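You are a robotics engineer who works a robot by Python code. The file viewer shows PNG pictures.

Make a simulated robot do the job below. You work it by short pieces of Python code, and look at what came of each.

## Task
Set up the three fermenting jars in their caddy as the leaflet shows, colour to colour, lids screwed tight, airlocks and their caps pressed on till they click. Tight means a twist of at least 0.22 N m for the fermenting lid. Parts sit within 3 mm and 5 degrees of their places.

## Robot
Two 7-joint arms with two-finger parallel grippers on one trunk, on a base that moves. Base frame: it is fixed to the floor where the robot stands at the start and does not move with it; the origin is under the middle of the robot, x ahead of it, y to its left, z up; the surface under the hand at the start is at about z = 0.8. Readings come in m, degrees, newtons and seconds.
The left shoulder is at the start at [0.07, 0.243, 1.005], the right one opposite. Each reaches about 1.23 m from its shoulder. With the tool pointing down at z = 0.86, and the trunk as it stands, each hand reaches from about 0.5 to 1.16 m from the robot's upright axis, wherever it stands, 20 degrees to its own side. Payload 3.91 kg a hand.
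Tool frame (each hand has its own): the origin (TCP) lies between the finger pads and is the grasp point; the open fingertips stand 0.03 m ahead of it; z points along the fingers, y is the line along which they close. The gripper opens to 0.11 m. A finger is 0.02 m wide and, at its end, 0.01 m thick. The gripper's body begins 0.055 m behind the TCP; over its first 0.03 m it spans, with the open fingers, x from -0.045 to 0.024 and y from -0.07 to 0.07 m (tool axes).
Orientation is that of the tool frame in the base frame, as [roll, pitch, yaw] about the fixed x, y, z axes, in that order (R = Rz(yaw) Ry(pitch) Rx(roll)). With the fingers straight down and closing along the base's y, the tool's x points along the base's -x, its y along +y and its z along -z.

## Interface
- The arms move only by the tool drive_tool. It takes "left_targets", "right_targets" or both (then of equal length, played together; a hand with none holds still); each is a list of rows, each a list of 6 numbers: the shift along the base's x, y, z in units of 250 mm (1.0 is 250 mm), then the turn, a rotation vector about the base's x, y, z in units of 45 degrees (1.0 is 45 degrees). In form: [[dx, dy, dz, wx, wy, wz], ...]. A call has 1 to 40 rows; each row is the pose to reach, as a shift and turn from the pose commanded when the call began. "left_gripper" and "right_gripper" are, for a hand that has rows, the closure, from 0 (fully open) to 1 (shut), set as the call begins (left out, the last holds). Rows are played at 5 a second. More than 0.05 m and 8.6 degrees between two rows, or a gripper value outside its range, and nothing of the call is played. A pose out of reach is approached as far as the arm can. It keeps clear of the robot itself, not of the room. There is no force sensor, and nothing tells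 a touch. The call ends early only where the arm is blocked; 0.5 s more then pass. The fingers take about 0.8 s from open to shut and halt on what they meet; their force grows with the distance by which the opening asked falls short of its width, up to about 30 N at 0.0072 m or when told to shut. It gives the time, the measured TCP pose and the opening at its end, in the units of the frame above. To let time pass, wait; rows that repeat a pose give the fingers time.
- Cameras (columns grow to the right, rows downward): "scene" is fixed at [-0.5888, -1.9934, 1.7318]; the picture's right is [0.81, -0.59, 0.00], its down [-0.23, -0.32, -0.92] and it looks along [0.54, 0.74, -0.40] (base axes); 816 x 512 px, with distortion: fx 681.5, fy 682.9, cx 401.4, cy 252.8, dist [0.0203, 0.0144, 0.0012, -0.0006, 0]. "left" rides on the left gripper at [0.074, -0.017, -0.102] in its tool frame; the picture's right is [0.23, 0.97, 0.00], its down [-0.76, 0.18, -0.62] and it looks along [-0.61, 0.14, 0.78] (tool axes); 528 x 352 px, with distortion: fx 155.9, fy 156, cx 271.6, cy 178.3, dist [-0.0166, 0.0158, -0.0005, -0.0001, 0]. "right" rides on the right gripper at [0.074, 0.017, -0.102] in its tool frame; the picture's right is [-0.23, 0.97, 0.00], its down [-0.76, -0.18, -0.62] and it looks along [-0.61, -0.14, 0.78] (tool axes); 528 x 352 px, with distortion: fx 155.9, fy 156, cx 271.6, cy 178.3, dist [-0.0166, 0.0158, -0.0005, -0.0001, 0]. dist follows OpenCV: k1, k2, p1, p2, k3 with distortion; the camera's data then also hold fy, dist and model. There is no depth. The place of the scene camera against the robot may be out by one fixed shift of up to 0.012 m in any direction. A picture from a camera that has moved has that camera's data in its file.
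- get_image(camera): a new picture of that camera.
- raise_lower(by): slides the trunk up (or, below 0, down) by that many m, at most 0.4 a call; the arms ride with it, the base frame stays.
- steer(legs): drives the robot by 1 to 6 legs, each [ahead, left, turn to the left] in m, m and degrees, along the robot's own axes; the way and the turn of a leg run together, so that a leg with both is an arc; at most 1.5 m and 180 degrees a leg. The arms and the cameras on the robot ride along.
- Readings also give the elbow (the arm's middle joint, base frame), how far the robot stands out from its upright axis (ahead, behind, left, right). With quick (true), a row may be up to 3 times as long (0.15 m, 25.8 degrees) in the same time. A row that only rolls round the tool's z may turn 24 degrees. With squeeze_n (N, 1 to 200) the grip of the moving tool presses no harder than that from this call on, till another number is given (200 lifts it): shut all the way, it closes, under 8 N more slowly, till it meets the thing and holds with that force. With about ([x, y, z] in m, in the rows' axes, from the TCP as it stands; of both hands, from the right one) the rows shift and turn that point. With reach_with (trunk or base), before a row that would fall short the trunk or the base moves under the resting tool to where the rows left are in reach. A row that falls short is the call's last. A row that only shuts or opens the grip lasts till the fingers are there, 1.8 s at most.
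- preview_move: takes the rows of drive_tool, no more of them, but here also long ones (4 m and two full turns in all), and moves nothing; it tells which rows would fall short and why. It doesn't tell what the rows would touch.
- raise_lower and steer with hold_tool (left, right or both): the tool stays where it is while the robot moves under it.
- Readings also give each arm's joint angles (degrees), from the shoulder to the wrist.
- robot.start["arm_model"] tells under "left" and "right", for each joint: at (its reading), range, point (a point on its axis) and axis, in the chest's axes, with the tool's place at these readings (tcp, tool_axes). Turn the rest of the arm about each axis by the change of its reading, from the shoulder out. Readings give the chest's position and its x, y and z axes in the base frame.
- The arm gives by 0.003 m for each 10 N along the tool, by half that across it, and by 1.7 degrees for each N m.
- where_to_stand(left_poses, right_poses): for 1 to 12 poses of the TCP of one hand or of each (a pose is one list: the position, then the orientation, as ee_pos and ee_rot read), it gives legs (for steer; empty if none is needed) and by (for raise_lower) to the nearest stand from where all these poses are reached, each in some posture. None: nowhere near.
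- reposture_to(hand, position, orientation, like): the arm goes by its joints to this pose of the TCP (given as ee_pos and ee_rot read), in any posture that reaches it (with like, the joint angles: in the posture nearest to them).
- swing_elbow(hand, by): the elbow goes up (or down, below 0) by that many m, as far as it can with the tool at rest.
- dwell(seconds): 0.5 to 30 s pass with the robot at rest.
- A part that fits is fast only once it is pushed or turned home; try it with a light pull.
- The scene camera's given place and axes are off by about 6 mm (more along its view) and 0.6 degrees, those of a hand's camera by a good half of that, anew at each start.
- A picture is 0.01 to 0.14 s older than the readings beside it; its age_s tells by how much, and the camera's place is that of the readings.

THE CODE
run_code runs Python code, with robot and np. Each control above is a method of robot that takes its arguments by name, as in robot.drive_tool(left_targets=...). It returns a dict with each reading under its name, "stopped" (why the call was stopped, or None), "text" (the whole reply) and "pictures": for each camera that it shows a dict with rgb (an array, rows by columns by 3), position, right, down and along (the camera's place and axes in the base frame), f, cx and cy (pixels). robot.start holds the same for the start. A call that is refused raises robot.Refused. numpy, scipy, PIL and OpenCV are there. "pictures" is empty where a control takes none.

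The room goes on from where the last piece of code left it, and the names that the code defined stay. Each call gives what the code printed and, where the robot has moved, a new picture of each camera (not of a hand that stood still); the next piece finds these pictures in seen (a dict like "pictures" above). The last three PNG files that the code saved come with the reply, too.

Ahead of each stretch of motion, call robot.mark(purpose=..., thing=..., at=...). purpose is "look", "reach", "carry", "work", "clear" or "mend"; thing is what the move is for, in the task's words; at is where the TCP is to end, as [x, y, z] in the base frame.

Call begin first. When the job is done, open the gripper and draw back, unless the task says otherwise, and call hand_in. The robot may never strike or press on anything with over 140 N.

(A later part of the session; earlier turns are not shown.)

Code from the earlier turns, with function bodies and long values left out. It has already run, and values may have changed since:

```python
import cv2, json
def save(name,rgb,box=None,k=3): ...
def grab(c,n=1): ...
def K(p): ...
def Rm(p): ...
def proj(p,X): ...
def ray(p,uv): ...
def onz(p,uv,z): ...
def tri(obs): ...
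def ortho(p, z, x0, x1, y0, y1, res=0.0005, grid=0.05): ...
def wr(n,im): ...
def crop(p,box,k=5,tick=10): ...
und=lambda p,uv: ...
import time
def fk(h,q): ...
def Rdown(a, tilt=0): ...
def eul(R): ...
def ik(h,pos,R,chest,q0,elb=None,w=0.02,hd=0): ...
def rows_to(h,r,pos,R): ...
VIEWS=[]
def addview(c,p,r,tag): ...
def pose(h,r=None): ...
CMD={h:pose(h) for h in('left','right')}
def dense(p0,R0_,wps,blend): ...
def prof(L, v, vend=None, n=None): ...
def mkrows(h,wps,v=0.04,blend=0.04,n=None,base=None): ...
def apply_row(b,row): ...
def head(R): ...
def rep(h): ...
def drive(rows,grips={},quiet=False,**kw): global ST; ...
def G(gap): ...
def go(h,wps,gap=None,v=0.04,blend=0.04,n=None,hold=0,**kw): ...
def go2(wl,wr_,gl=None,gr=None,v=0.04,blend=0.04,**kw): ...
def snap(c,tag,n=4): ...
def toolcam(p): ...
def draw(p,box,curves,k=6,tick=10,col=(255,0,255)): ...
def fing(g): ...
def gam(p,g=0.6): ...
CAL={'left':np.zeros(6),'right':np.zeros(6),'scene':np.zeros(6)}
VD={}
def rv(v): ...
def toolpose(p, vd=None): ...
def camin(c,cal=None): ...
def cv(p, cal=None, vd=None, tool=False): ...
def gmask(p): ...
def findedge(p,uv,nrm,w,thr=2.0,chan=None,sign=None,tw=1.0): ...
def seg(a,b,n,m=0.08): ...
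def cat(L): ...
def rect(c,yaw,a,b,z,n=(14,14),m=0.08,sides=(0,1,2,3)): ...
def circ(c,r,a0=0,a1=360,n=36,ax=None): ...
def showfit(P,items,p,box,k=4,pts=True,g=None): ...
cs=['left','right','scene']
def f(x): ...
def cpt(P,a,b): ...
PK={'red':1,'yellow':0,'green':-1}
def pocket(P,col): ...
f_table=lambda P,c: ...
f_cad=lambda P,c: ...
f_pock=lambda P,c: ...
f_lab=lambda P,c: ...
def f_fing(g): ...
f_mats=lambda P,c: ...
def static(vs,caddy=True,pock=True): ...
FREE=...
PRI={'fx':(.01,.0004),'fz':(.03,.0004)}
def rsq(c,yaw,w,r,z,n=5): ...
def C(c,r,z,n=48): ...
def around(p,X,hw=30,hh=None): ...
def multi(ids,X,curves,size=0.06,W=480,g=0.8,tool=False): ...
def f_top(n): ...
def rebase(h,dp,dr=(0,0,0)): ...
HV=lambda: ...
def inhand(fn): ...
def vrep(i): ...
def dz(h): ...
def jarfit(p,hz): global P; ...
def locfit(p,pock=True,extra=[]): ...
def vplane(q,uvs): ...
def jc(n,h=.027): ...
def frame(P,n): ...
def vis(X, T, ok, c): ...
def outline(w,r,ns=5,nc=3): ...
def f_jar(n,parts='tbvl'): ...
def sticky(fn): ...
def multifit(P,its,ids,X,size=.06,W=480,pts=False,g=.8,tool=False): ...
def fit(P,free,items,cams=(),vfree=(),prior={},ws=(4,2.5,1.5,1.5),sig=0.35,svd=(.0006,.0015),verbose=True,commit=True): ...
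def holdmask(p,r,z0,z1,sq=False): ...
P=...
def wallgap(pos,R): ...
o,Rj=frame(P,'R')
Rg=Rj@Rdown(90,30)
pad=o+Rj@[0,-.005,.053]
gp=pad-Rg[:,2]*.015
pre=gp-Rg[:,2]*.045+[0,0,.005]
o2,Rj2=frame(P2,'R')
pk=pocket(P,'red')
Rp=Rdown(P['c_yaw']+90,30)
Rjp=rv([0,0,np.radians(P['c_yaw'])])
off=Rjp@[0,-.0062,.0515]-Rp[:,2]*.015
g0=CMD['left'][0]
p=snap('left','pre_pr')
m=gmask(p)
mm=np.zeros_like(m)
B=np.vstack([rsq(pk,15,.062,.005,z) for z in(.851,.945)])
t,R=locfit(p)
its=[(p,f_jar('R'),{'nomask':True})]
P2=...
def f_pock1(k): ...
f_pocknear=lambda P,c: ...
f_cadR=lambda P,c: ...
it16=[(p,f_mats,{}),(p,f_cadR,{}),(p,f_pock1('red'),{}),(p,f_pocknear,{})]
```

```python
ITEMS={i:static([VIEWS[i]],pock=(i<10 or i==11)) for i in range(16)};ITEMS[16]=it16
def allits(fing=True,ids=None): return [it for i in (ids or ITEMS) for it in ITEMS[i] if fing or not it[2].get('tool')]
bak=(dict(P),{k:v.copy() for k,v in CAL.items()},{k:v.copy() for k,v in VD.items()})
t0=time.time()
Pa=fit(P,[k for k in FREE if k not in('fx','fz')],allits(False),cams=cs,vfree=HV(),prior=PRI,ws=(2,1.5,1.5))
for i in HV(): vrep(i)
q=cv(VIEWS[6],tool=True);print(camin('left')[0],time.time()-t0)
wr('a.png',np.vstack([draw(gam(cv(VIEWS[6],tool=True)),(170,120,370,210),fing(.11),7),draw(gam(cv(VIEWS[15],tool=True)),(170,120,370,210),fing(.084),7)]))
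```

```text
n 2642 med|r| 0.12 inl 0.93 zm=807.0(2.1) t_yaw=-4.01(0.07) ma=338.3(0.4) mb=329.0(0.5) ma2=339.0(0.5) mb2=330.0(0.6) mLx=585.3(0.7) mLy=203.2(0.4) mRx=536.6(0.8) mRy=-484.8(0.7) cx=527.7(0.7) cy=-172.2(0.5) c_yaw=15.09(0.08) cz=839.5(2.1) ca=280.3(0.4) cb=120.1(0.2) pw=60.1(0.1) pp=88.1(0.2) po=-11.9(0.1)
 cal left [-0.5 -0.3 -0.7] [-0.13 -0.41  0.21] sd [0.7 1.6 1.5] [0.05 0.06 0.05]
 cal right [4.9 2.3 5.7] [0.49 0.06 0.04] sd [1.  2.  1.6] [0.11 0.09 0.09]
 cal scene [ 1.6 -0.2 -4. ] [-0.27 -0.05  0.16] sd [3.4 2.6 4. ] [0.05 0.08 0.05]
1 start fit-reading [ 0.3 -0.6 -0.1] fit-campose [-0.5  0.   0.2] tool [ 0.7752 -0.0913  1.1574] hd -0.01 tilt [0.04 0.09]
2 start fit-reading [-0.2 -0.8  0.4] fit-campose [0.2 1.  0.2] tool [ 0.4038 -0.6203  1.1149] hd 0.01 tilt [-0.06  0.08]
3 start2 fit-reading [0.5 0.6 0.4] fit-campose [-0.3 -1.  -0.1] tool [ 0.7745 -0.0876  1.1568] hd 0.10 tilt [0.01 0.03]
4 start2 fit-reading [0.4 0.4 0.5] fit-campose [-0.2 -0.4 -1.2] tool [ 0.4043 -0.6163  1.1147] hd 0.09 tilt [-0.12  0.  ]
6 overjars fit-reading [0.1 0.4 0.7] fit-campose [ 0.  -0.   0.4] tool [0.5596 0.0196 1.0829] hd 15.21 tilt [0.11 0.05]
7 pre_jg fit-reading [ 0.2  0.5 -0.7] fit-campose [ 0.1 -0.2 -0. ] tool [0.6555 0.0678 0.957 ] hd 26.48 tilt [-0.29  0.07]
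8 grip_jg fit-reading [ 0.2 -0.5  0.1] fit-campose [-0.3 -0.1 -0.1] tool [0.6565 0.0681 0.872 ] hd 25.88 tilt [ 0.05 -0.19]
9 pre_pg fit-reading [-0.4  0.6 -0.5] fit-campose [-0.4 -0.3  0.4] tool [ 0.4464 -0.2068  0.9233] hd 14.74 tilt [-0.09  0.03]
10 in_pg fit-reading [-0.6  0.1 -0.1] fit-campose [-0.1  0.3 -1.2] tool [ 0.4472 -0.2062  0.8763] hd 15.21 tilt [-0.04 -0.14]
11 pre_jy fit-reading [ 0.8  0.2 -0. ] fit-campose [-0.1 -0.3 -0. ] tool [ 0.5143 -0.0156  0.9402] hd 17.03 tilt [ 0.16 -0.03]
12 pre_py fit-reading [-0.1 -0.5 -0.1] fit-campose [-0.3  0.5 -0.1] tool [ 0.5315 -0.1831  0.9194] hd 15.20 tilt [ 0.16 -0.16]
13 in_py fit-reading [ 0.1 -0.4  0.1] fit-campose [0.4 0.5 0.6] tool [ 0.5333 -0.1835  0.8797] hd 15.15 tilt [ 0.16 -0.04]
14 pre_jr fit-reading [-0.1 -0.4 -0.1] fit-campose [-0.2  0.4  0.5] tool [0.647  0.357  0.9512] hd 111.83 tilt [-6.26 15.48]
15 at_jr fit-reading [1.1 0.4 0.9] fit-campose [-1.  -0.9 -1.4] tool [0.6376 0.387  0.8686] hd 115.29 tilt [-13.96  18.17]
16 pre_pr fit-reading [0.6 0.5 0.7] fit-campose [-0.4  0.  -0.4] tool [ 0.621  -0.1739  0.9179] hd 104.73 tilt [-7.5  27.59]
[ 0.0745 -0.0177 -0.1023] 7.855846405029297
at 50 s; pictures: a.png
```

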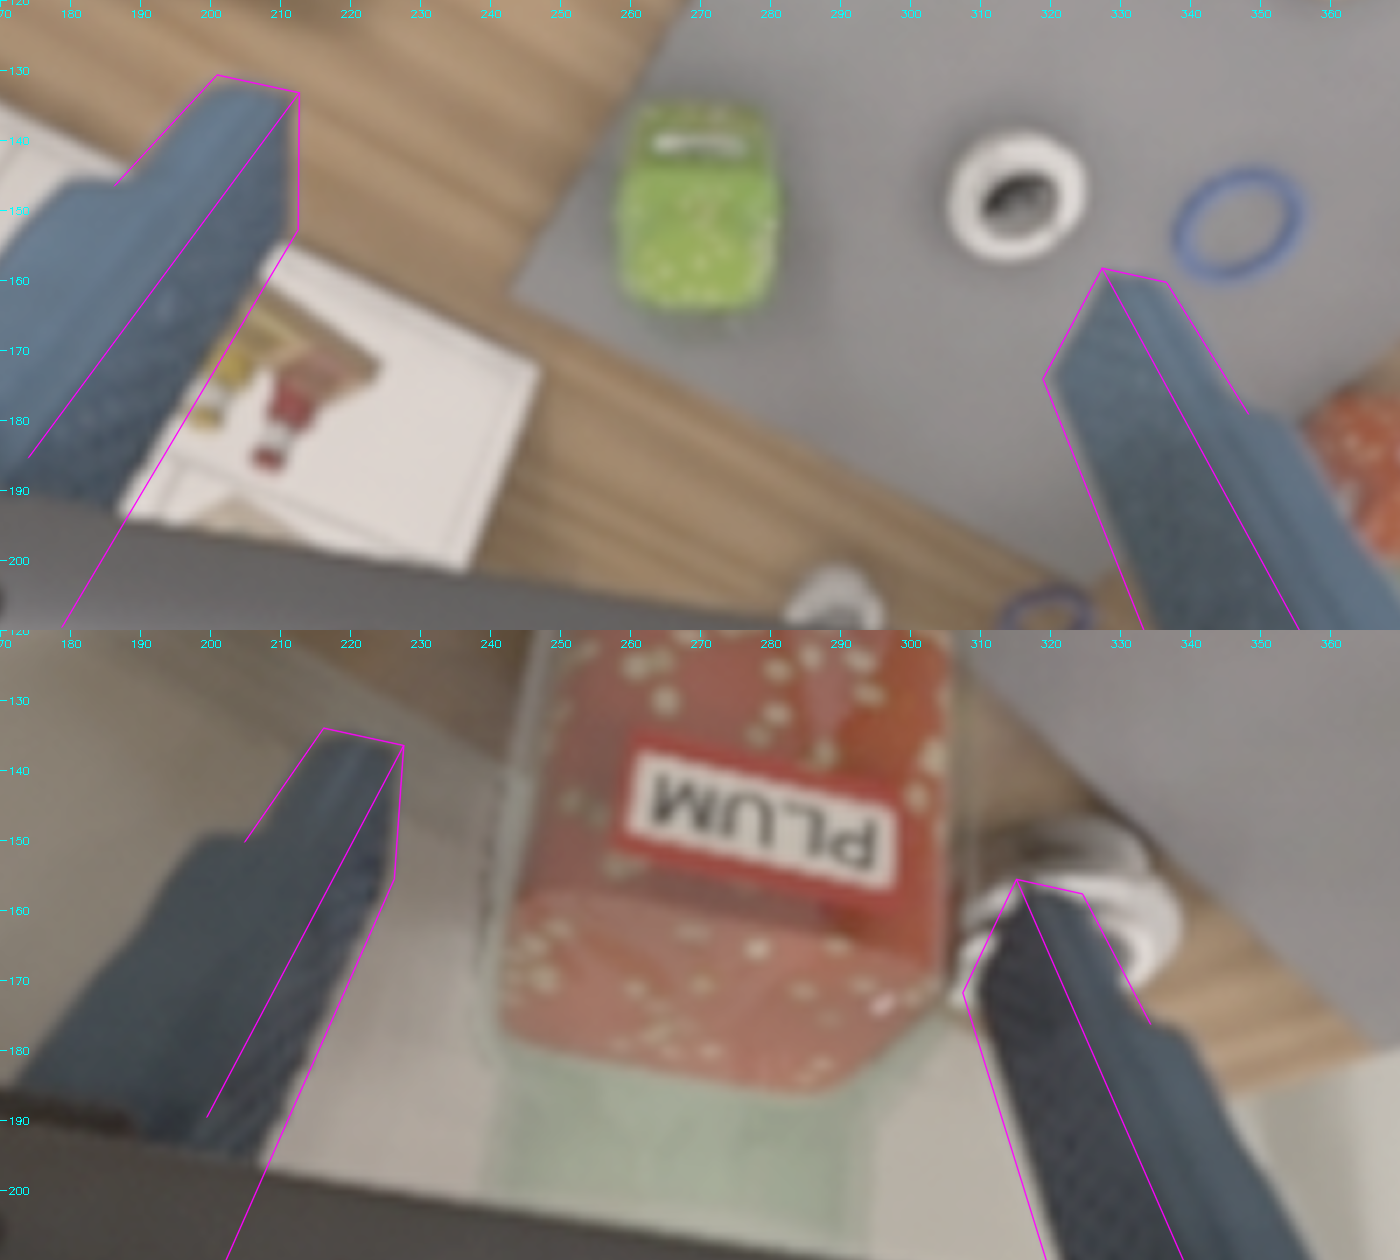

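```python
P=Pa
for i in(7,11,14,15): ITEMS[i].append((VIEWS[i],f_fing(VIEWS[i]['gap']),{'tool':True,'nomask':True}))
PRI={'fx':(.0097,.0005),'fz':(.0296,.0005),'fy':(.0005,.001)};FREE=FREE+['fy'] if 'fy' not in FREE else FREE
P=fit(P,FREE,allits(),cams=cs,vfree=HV(),prior=PRI,ws=(2,1.5,1.5))
for i in (14,15,16): vrep(i)
dzc=P['zm']-.8044;P['zt']=.7974+dzc
P.update(Gz=P['zm'],Yz=P['zt'],Rx=.6311,Ry=.3893,Rz=.8013+dzc,Ru=.0009,Rv=.0141,R_yaw=27.5)
pk=pocket(P,'red');P.update(Hx=pk[0],Hy=pk[1],Hz=.855,Hu=0.,Hv=0.,H_yaw=15.)
its=[(VIEWS[i],f_jar('G'),{'nomask':i==8}) for i in(3,6,7,8)]+[(VIEWS[i],f_jar('Y'),{}) for i in(6,9,11,0)]+[(VIEWS[i],f_jar('R'),{}) for i in(3,6,7,8,12,13,14,15)]
P=fit(P,['Rx','Ry','Rz','Ru','Rv','R_yaw','Gx','Gy','G_yaw','Yx','Yy','Yz','Y_yaw','jw','jh','jb','jrr','jlw','jl0','jl1','jlx'],its,ws=(3,2,1.5,1.2))
t,R=toolpose(VIEWS[15]);o,Rj=frame(P,'R');t2,R2=toolpose(VIEWS[16])
oh=t2+R2@R.T@(o-t);Rh=R2@R.T@Rj;print('predicted held jar',oh,'lean deg',np.degrees(Rh[:2,2]),'yaw',eul(Rh)[2],'pocket',pk)
P.update(Hx=oh[0],Hy=oh[1],Hz=oh[2],Hu=Rh[0,2]/10,Hv=Rh[1,2]/10,H_yaw=eul(Rh)[2])
itH=[(p,f_jar('H'),{'nomask':True})]
P=fit(P,['Hx','Hy','Hz','Hu','Hv','H_yaw'],itH,ws=(2.5,1.5,1.2),prior={k:(P[k],s) for k,s in(('Hx',.002),('Hy',.002),('Hz',.0015),('Hu',.002),('Hv',.003),('H_yaw',.7))})
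wr('a.png',np.hstack([multifit(P,itH,[16],oh+[0,0,.04],.055,700,True),multifit(P,its,[15],o+[0,0,.04],.055,700)]))
```

```text
n 3042 med|r| 0.13 inl 0.94 zm=807.3(0.6) t_yaw=-4.02(0.05) ma=338.3(0.4) mb=329.1(0.4) ma2=338.8(0.4) mb2=329.4(0.4) mLx=585.5(0.4) mLy=203.4(0.3) mRx=536.6(0.4) mRy=-484.5(0.3) cx=527.9(0.3) cy=-172.2(0.2) c_yaw=15.10(0.06) cz=839.7(0.6) ca=280.3(0.3) cb=120.2(0.2) pw=60.1(0.1) pp=88.1(0.1) po=-12.0(0.1) fx=9.6(0.1) fz=29.4(0.5) fy=0.9(0.2)
 cal left [-0.7  0.2 -0.7] [-0.15 -0.41  0.19] sd [0.1 0.3 0.5] [0.05 0.05 0.04]
 cal right [4.1 1.  7. ] [ 0.5  -0.04 -0.07] sd [0.2 0.4 0.5] [0.09 0.07 0.06]
 cal scene [ 1. -0. -2.] [-0.28 -0.07  0.17] sd [2.7 2.1 3.3] [0.05 0.07 0.05]
14 pre_jr fit-reading [ 0.1 -0.4 -0.3] fit-campose [-0.1  0.4  0.3] tool [0.6472 0.357  0.951 ] hd 111.84 tilt [-6.25 15.48]
15 at_jr fit-reading [1.2 0.5 0.8] fit-campose [-0.9 -0.9 -1.6] tool [0.6377 0.3871 0.8685] hd 115.30 tilt [-13.95  18.18]
16 pre_pr fit-reading [0.7 0.3 0.6] fit-campose [-0.3 -0.2 -0.5] tool [ 0.6211 -0.1741  0.9178] hd 104.75 tilt [-7.48 27.59]
n 1020 med|r| 0.23 inl 0.83 Rx=630.1(0.2) Ry=389.7(0.2) Rz=803.9(0.4) Ru=0.5(0.2)deg Rv=7.9(0.2)deg R_yaw=27.09(0.38) Gx=654.9(0.1) Gy=68.1(0.2) G_yaw=25.75(0.42) Yx=512.8(0.2) Yy=-16.0(0.2) Yz=800.5(0.5) Y_yaw=15.81(0.58) jw=51.4(0.1) jh=58.1(0.4) jb=6.5(0.4) jrr=10.6(0.3) jlw=31.0(0.4) jl0=41.9(0.4) jl1=53.0(0.4) jlx=29.0(0.2)
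predicted held jar [ 0.617  -0.1614  0.8542] lean deg [-0.1844 -0.0474] yaw 14.457547278457666 pocket [ 0.616  -0.1608]
n 68 med|r| 0.37 inl 0.75 Hx=617.4(0.5) Hy=-161.6(0.6) Hz=852.1(0.3) Hu=-0.2(0.4)deg Hv=2.2(0.4)deg H_yaw=14.24(0.54)
at 50 s; pictures: a.png
```

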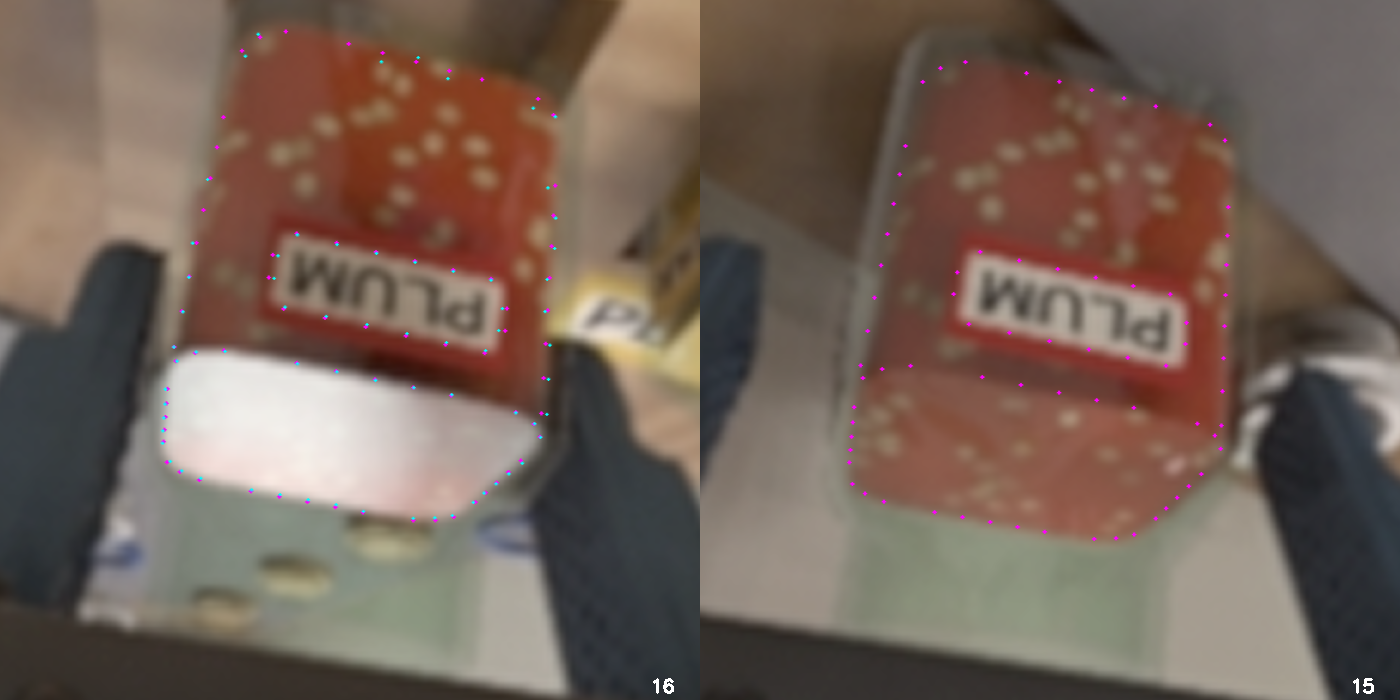

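```python
def shift(a,b,uv,hw=7,s=4):
    g=lambda p:cv2.resize(p['rgb'][...,1].astype(np.float32),None,fx=8,fy=8,interpolation=cv2.INTER_CUBIC)
    A,B=g(a),g(b);u,v=int(uv[0]*8),int(uv[1]*8);h=hw*8;S=s*8
    m=cv2.matchTemplate(B[v-h-S:v+h+S,u-h-S:u+h+S],A[v-h:v+h,u-h:u+h],cv2.TM_CCOEFF_NORMED);j=np.unravel_index(m.argmax(),m.shape)
    return (j[1]-S)/8,(j[0]-S)/8,round(float(m.max()),2)
for uv in[(265,144),(290,150),(262,123),(279,115),(290,125)]: print(uv,shift(VIEWS[15],VIEWS[16],uv))
```

```text
(265, 144) (np.float64(-1.75), np.float64(-0.625), 0.98)
(290, 150) (np.float64(-2.25), np.float64(-0.75), 0.96)
(262, 123) (np.float64(-1.25), np.float64(-1.125), 0.97)
(279, 115) (np.float64(-1.0), np.float64(-1.375), 0.8)
(290, 125) (np.float64(-1.125), np.float64(-1.375), 0.91)
at 50 s; pictures: none, as the robot has not moved
```

```python
c0,Rc=CMD['left'];tg=c0+[-.0016,.0007,0];Rc=rv([0,0,np.radians(.45)])@Rc
go('left',[(tg+[0,0,-.008],Rc),(tg+[0,0,-.023],Rc)],v=0.009)
if dz('left')<4:
    go('left',[(tg+[0,0,-.0435],Rc)],v=0.010)
p=snap('left','in_pr')
for uv in[(265,144),(290,150)]: print(uv,shift(VIEWS[16],p,uv))
```

```text
left t 51.2 p [ 0.6194 -0.1736  0.8949] hd 105.40 zax [-0.1353  0.4782] gap 0.0578 | meas-cmd mm [ 0.3 -0.7  1.4] deg [-0.24  0.11  0.  ] | q [ 101.   40. -114.  107.  -92.  101.  -10.] el [0.4  0.15 1.22] 
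left t 52.4 p [ 0.6205 -0.1755  0.8794] hd 105.40 zax [-0.1331  0.4898] gap 0.0578 | meas-cmd mm [ 1.4 -2.6  6.4] deg [ 0.5   0.05 -0.15] | q [ 100.   40. -115.  107.  -93.  100.   -9.] el [0.4  0.14 1.21] 
(265, 144) (np.float64(0.0), np.float64(0.0), 1.0)
(290, 150) (np.float64(0.0), np.float64(0.0), 1.0)
at 52 s; pictures: scene, left
```

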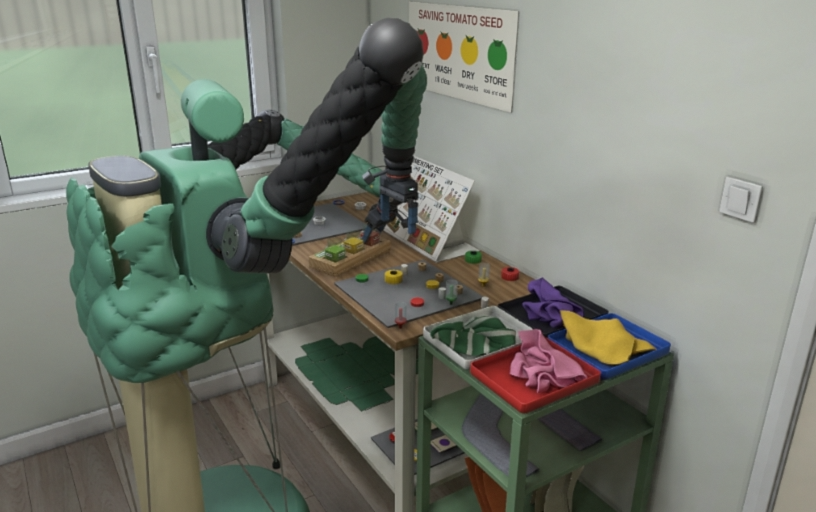

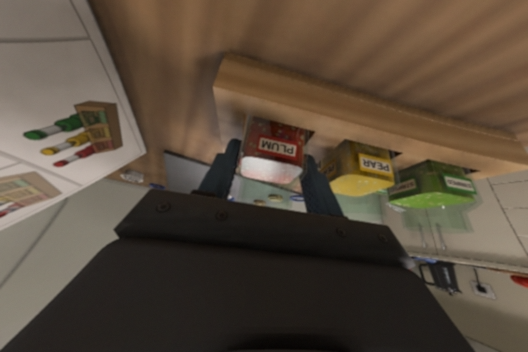

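```python
wr('a.png',np.vstack([multi([0,3,6,7],[.60,.175,.82],[],.04,400),multi([8,12,13,11],[.60,.175,.82],[],.04,400),multi([6,7,8,14],[.535,.395,.815],[],.04,400)]))
wr('b.png',np.vstack([multi([0,3,16,17],[.835,.23,.815],[],.04,400),multi([7,8,14,15],[.575,.265,.81],[],.04,400),multi([6,10,11,13],[.415,.07,.81],[],.04,400)]))
```

```text
at 52 s; pictures: a.png, b.png
```

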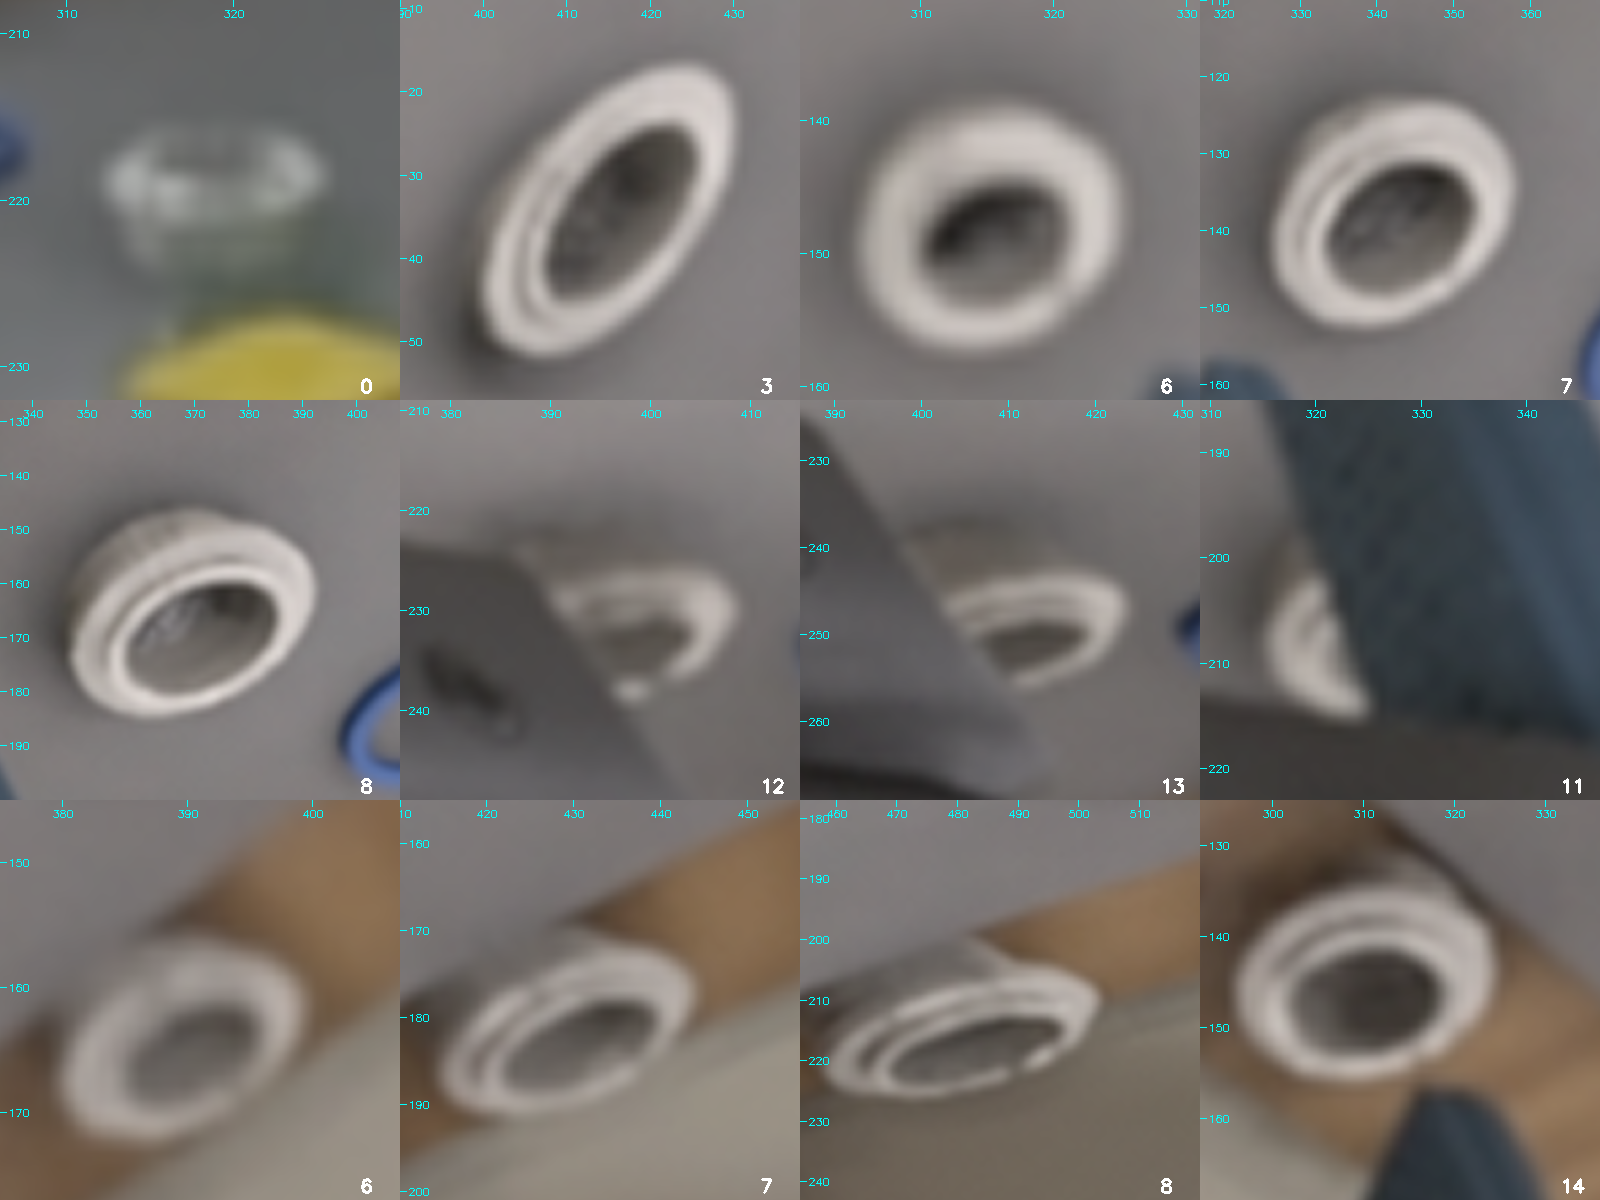

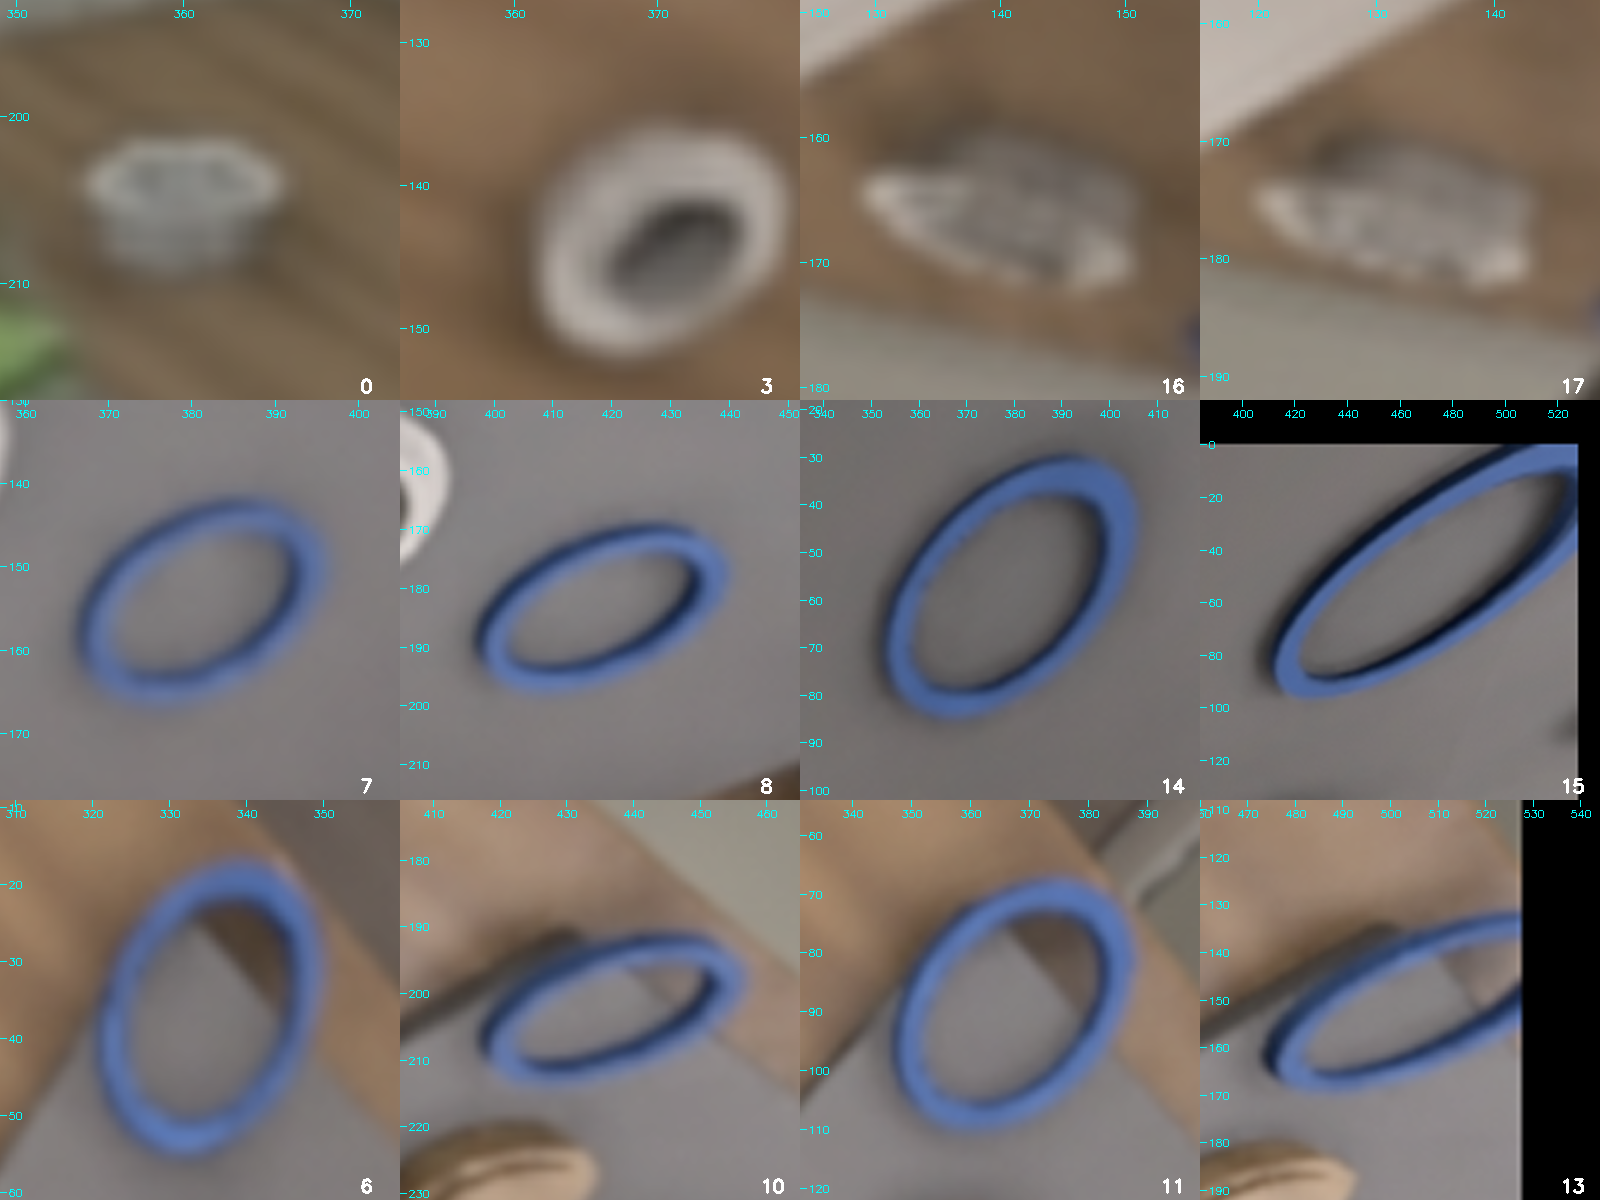

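```python
def val(P,k): return P[k] if isinstance(k,str) else (k(P) if callable(k) else k)
def lathe(n,spec,npts=28):
    def f(P,c):
        o,R=frame(P,n);cl=R.T@(c-o);az=np.degrees(np.arctan2(cl[1],cl[0]));D=np.hypot(cl[0],cl[1]);L=[]
        for s in spec:
            if s[0]=='c':
                r=val(P,s[1]);h=val(P,s[2]);mode=s[3];half=np.degrees(np.arccos(min(r/D,1)))
                if mode=='all': L.append(circ([0,0,h],r,0,360,npts))
                elif mode=='near':
                    X,T=circ([0,0,h],r,az-half*.9,az+half*.9,npts//2)
                    L.append((X if half>25 else X*np.nan,T))
                elif mode=='far': L.append(circ([0,0,h],r,az+half+3,az+360-half-3,npts*2//3))
                else:
                    for a0,a1 in (mode if isinstance(mode,list) else [mode]): L.append(circ([0,0,h],r,az+a0,az+a1,max(3,int(npts*(a1-a0)/360)+1)))
            else:
                r0,h0,r1,h1=[val(P,k) for k in s[1:5]]
                for sg in(-1,1):
                    k=(r1-r0)/(h1-h0);cph=(r0+k*(cl[2]-h0))/D
                    a=np.radians(az)+sg*np.arccos(np.clip(cph,-1,1));e=np.array([np.cos(a),np.sin(a),0])
                    X,T=seg(r0*e+[0,0,h0],r1*e+[0,0,h1],s[5] if len(s)>5 else 5,.12);L.append((X if abs(cph)<.95 else X*np.nan,T))
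        X,T=cat(L);return X@R.T+o,T@R.T
    return f
def setobj(n,x,y,z,u=0.,v=0.): P.update({n+'x':float(x),n+'y':float(y),n+'z':float(z),n+'u':u,n+'v':v,n+'_yaw':0.})
def xyz(n,Q=None): Q=Q or P;return np.array([Q[n+'x'],Q[n+'y'],Q[n+'z']])
def keys(n,s='xy'): return [n+k for k in s]
P.update(wfr=.0235,wfh=.018,wir=.0145,wch=.023,wbr=.0185,wcr=.018,wft=.002,gro=.024,gri=.019,grh=.004)
SW=[('c','wfr','wfh',[(50,130),(230,310)]),('c','wfr',lambda P:P['wfh']-P['wft'],(-40,40)),('c','wir','wch','all')]
SW2=SW+[('c','wbr',0.,'near')]
SG=[('c','gro','grh','far'),('c','gri','grh',(-80,80)),('c','gro',0.,(-60,60)),('c','gri',0.,(125,235))]
print(tri([(cv(VIEWS[7]),(343,138.5)),(cv(VIEWS[8]),(371,170.5)),(cv(VIEWS[3]),(416.3,34.5))]))
print(tri([(cv(VIEWS[7]),(431.5,183)),(cv(VIEWS[8]),(483,218.3)),(cv(VIEWS[14]),(310.3,146.8))]))
print(tri([(cv(VIEWS[0]),(360,203.5)),(cv(VIEWS[3]),(371.3,145))]))
setobj('W1',.599,.1715,P['zm']);setobj('W2',.840,.232,P['zt']);setobj('W3',.542,.397,P['zt'])
setobj('G1',.414,.0735,P['zm']);setobj('G2',.577,.2665,P['zm']);setobj('G3',.8,.352,P['zt'])
```

```text
(array([0.6034, 0.1716, 0.8316]), [array([-0.4,  1. ]), array([ 1. , -0.7]), array([-0.4, -0.2])])
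(array([0.545 , 0.3967, 0.8211]), [array([-1.1,  0.3]), array([ 0.3, -0.5]), array([0.2, 0.6])])
(array([0.8389, 0.2493, 0.8184]), [array([0.1, 0. ]), array([ 0.1, -0. ])])
at 52 s; pictures: none, as the robot has not moved
```

```python
setobj('W1',.603,.1716,P['zm']);setobj('W2',.838,.245,P['zt']);setobj('W3',.545,.397,P['zt'])
itW=[(VIEWS[i],lathe('W1',SW),{}) for i in(1,3,6,7,8,13)]+[(VIEWS[i],lathe('W3',SW),{}) for i in(6,7,8,14)]+[(VIEWS[i],lathe('W2',SW),{}) for i in(1,3,0)]
P=fit(P,keys('W1')+keys('W2')+keys('W3')+['wfr','wfh','wir','wch'],itW,ws=(3,2,1.5,1.2))
itW+=[(VIEWS[i],lathe('W1',[('c','wbr',0.,'near')]),{}) for i in(8,13)]+[(VIEWS[i],lathe('W3',[('s','wbr',0.,'wbr',.01)]),{}) for i in(8,14)]+[(VIEWS[i],lathe('W2',[('s','wbr',0.,'wbr',.01),('c','wbr',0.,'near')]),{}) for i in(0,16,17)]
P=fit(P,keys('W1')+keys('W2')+keys('W3','xyzuv')+['wfr','wfh','wir','wch','wbr','wft'],itW,ws=(2,1.5,1.2))
itG=[(VIEWS[i],lathe('G1',SG),{}) for i in(6,9,10,11,12,13)]+[(VIEWS[i],lathe('G2',SG),{}) for i in(1,3,6,7,8,14,15)]+[(VIEWS[i],lathe('G3',SG),{}) for i in(0,1,3,6,14)]
P=fit(P,keys('G1')+keys('G2')+keys('G3'),itG,ws=(5,3,2))
P=fit(P,keys('G1','xyzuv')+keys('G2')+keys('G3','xyzuv')+['gro','gri','grh'],itG,ws=(2,1.5,1.2))
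wr('a.png',np.vstack([multifit(P,itW,[3,7,8,13],xyz('W1')+[0,0,.015],.04,400),multifit(P,itW,[6,7,8,14],xyz('W3')+[0,0,.015],.04,400),multifit(P,itW,[0,3,16,17],xyz('W2')+[0,0,.015],.04,400)]))
wr('b.png',np.vstack([multifit(P,itG,[6,10,11,13],xyz('G1'),.04,400),multifit(P,itG,[7,8,14,15],xyz('G2'),.04,400),multifit(P,itG,[0,3,6,14],xyz('G3'),.04,400)]))
```

```text
n 590 med|r| 0.25 inl 0.85 W1x=603.9(0.1) W1y=174.5(0.2) W2x=837.4(0.4) W2y=244.7(0.4) W3x=545.8(0.2) W3y=396.5(0.3) wfr=24.0(0.1) wfh=17.9(0.3) wir=14.4(0.1) wch=21.6(0.2)
n 682 med|r| 0.23 inl 0.85 W1x=603.9(0.1) W1y=173.9(0.2) W2x=837.7(0.3) W2y=244.5(0.5) W3x=545.4(0.3) W3y=396.7(0.4) W3z=798.6(0.3) W3u=-0.1(0.6)deg W3v=1.3(0.6)deg wfr=24.3(0.1) wfh=17.8(0.3) wir=14.4(0.1) wch=22.4(0.3) wbr=19.0(0.2) wft=0.2(0.3)
n 796 med|r| 0.44 inl 0.61 G1x=415.4(0.1) G1y=73.6(0.1) G2x=576.1(0.1) G2y=264.8(0.1) G3x=800.5(0.3) G3y=355.8(0.3)
n 729 med|r| 0.30 inl 0.80 G1x=415.7(0.1) G1y=72.4(0.2) G1z=808.0(0.2) G1u=0.1(0.4)deg G1v=0.1(0.4)deg G2x=576.0(0.1) G2y=264.8(0.1) G3x=802.1(0.5) G3y=358.2(0.7) G3z=798.8(0.6) G3u=-1.1(1.5)deg G3v=-1.5(1.0)deg gro=23.9(0.1) gri=19.3(0.1) grh=5.0(0.2)
at 52 s; pictures: a.png, b.png
```

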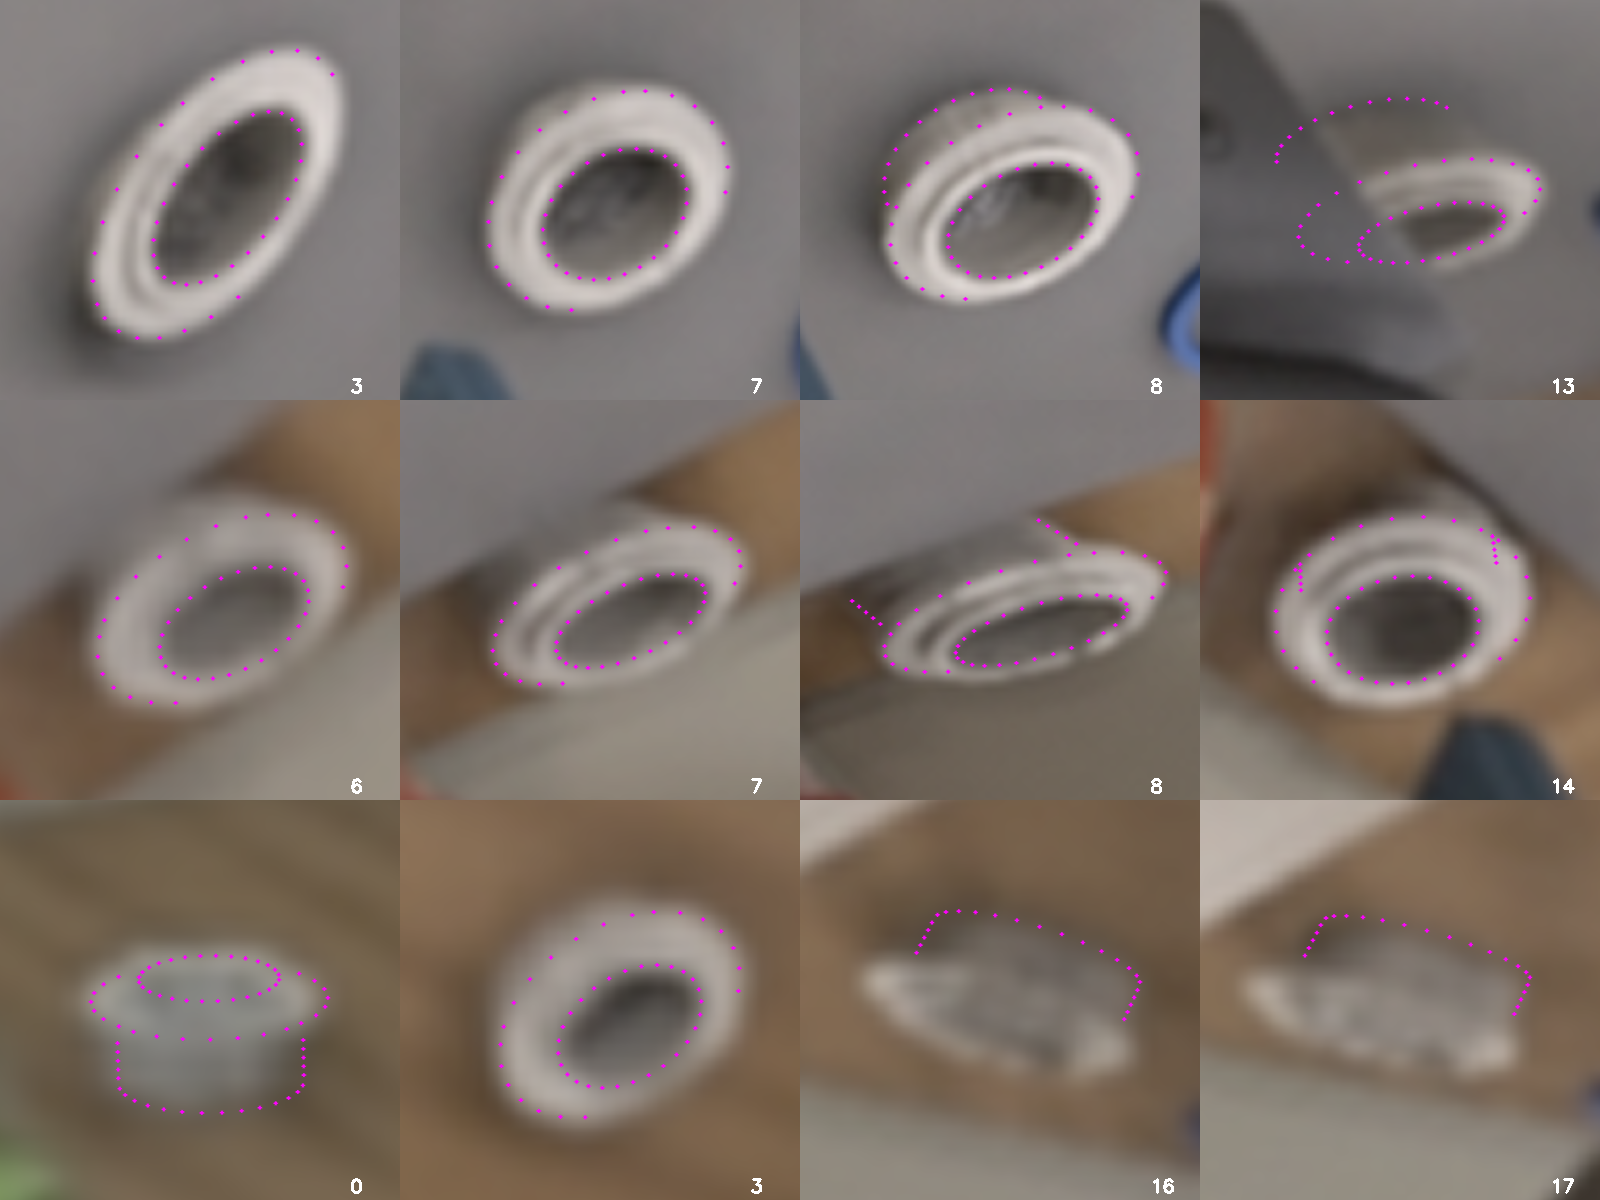

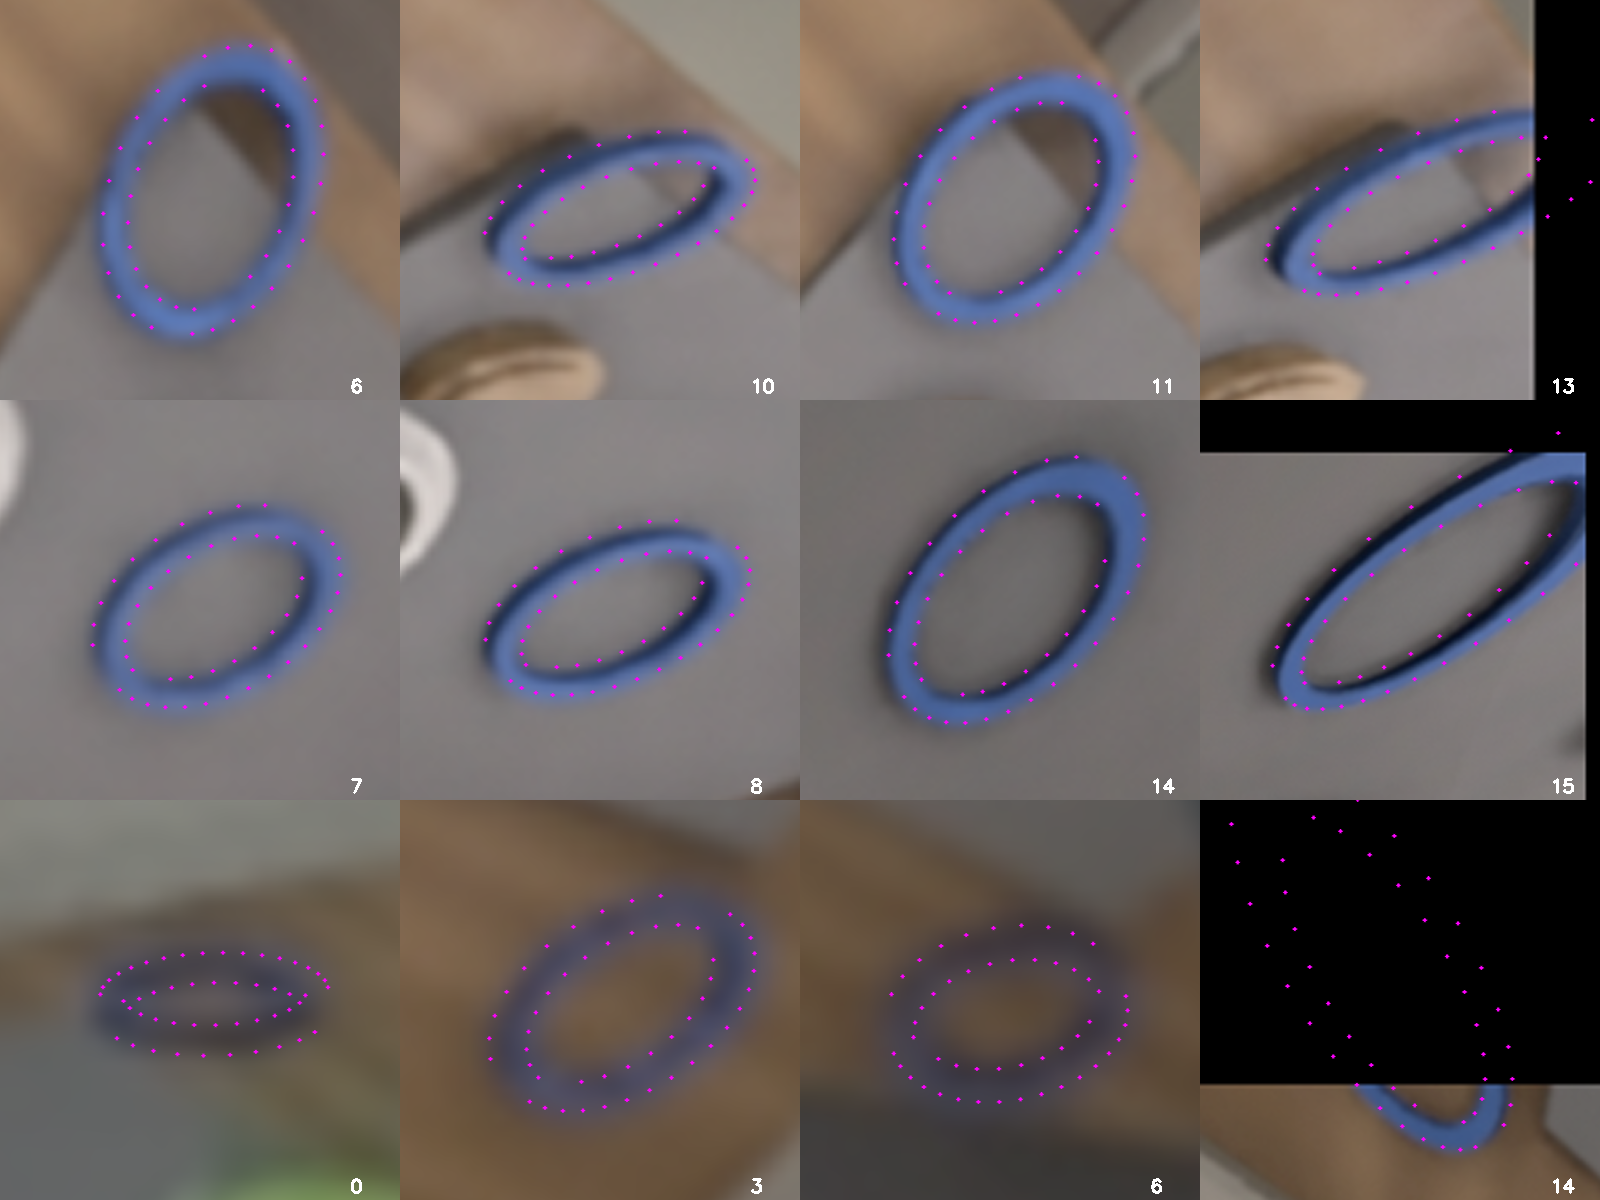

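```python
p=VIEWS[17];p['_mf']=gmask(p).copy();p['_m']=VIEWS[16]['_m'].copy()
ITEMS[17]=[(p,f_mats,{}),(p,f_cadR,{}),(p,f_pocknear,{})]
fit(P,[],ITEMS[17],vfree=[17],ws=(3,2,1.5),svd=(.001,.002));vrep(17)
for n,k in(('JG','green'),('JY','yellow'),('JR','red')): setobj(n,*pocket(P,k),.812);P[n+'_yaw']=15.1
itJ=[(VIEWS[i],f_jar('JG','tl'),{}) for i in(12,13,16,17)]+[(VIEWS[i],f_jar('JY','tl'),{}) for i in(16,17)]
P=fit(P,keys('JG','xyz')+keys('JY','xyz')+['JG_yaw','JY_yaw'],itJ,ws=(2.5,1.5,1.2))
print(pocket(P,'green'),pocket(P,'yellow'))
cu=[C(xyz(n),.0235,.812+h) for n in('JG','JY') for h in(.088,)]
wr('a.png',np.vstack([draw(gam(cv(VIEWS[17]),.7),(310,125,490,240),cu,7),draw(gam(cv(VIEWS[16]),.7),(305,115,485,215),cu,7)]))
```

```text
n 69 med|r| 0.15 inl 1.00 
17 in_pr fit-reading [-0.9  1.5 -0.3] fit-campose [ 1.2 -0.5 -1. ] tool [ 0.6196 -0.174   0.8791] hd 105.41 tilt [-7.77 28.06]
n 265 med|r| 0.28 inl 0.84 JGx=446.4(0.1) JGy=-206.5(0.1) JGz=811.9(0.1) JYx=532.4(0.5) JYy=-184.5(0.3) JYz=812.3(0.3) JG_yaw=15.49(0.39) JY_yaw=16.26(0.45)
[ 0.446  -0.2067] [ 0.531  -0.1838]
at 52 s; pictures: a.png
```

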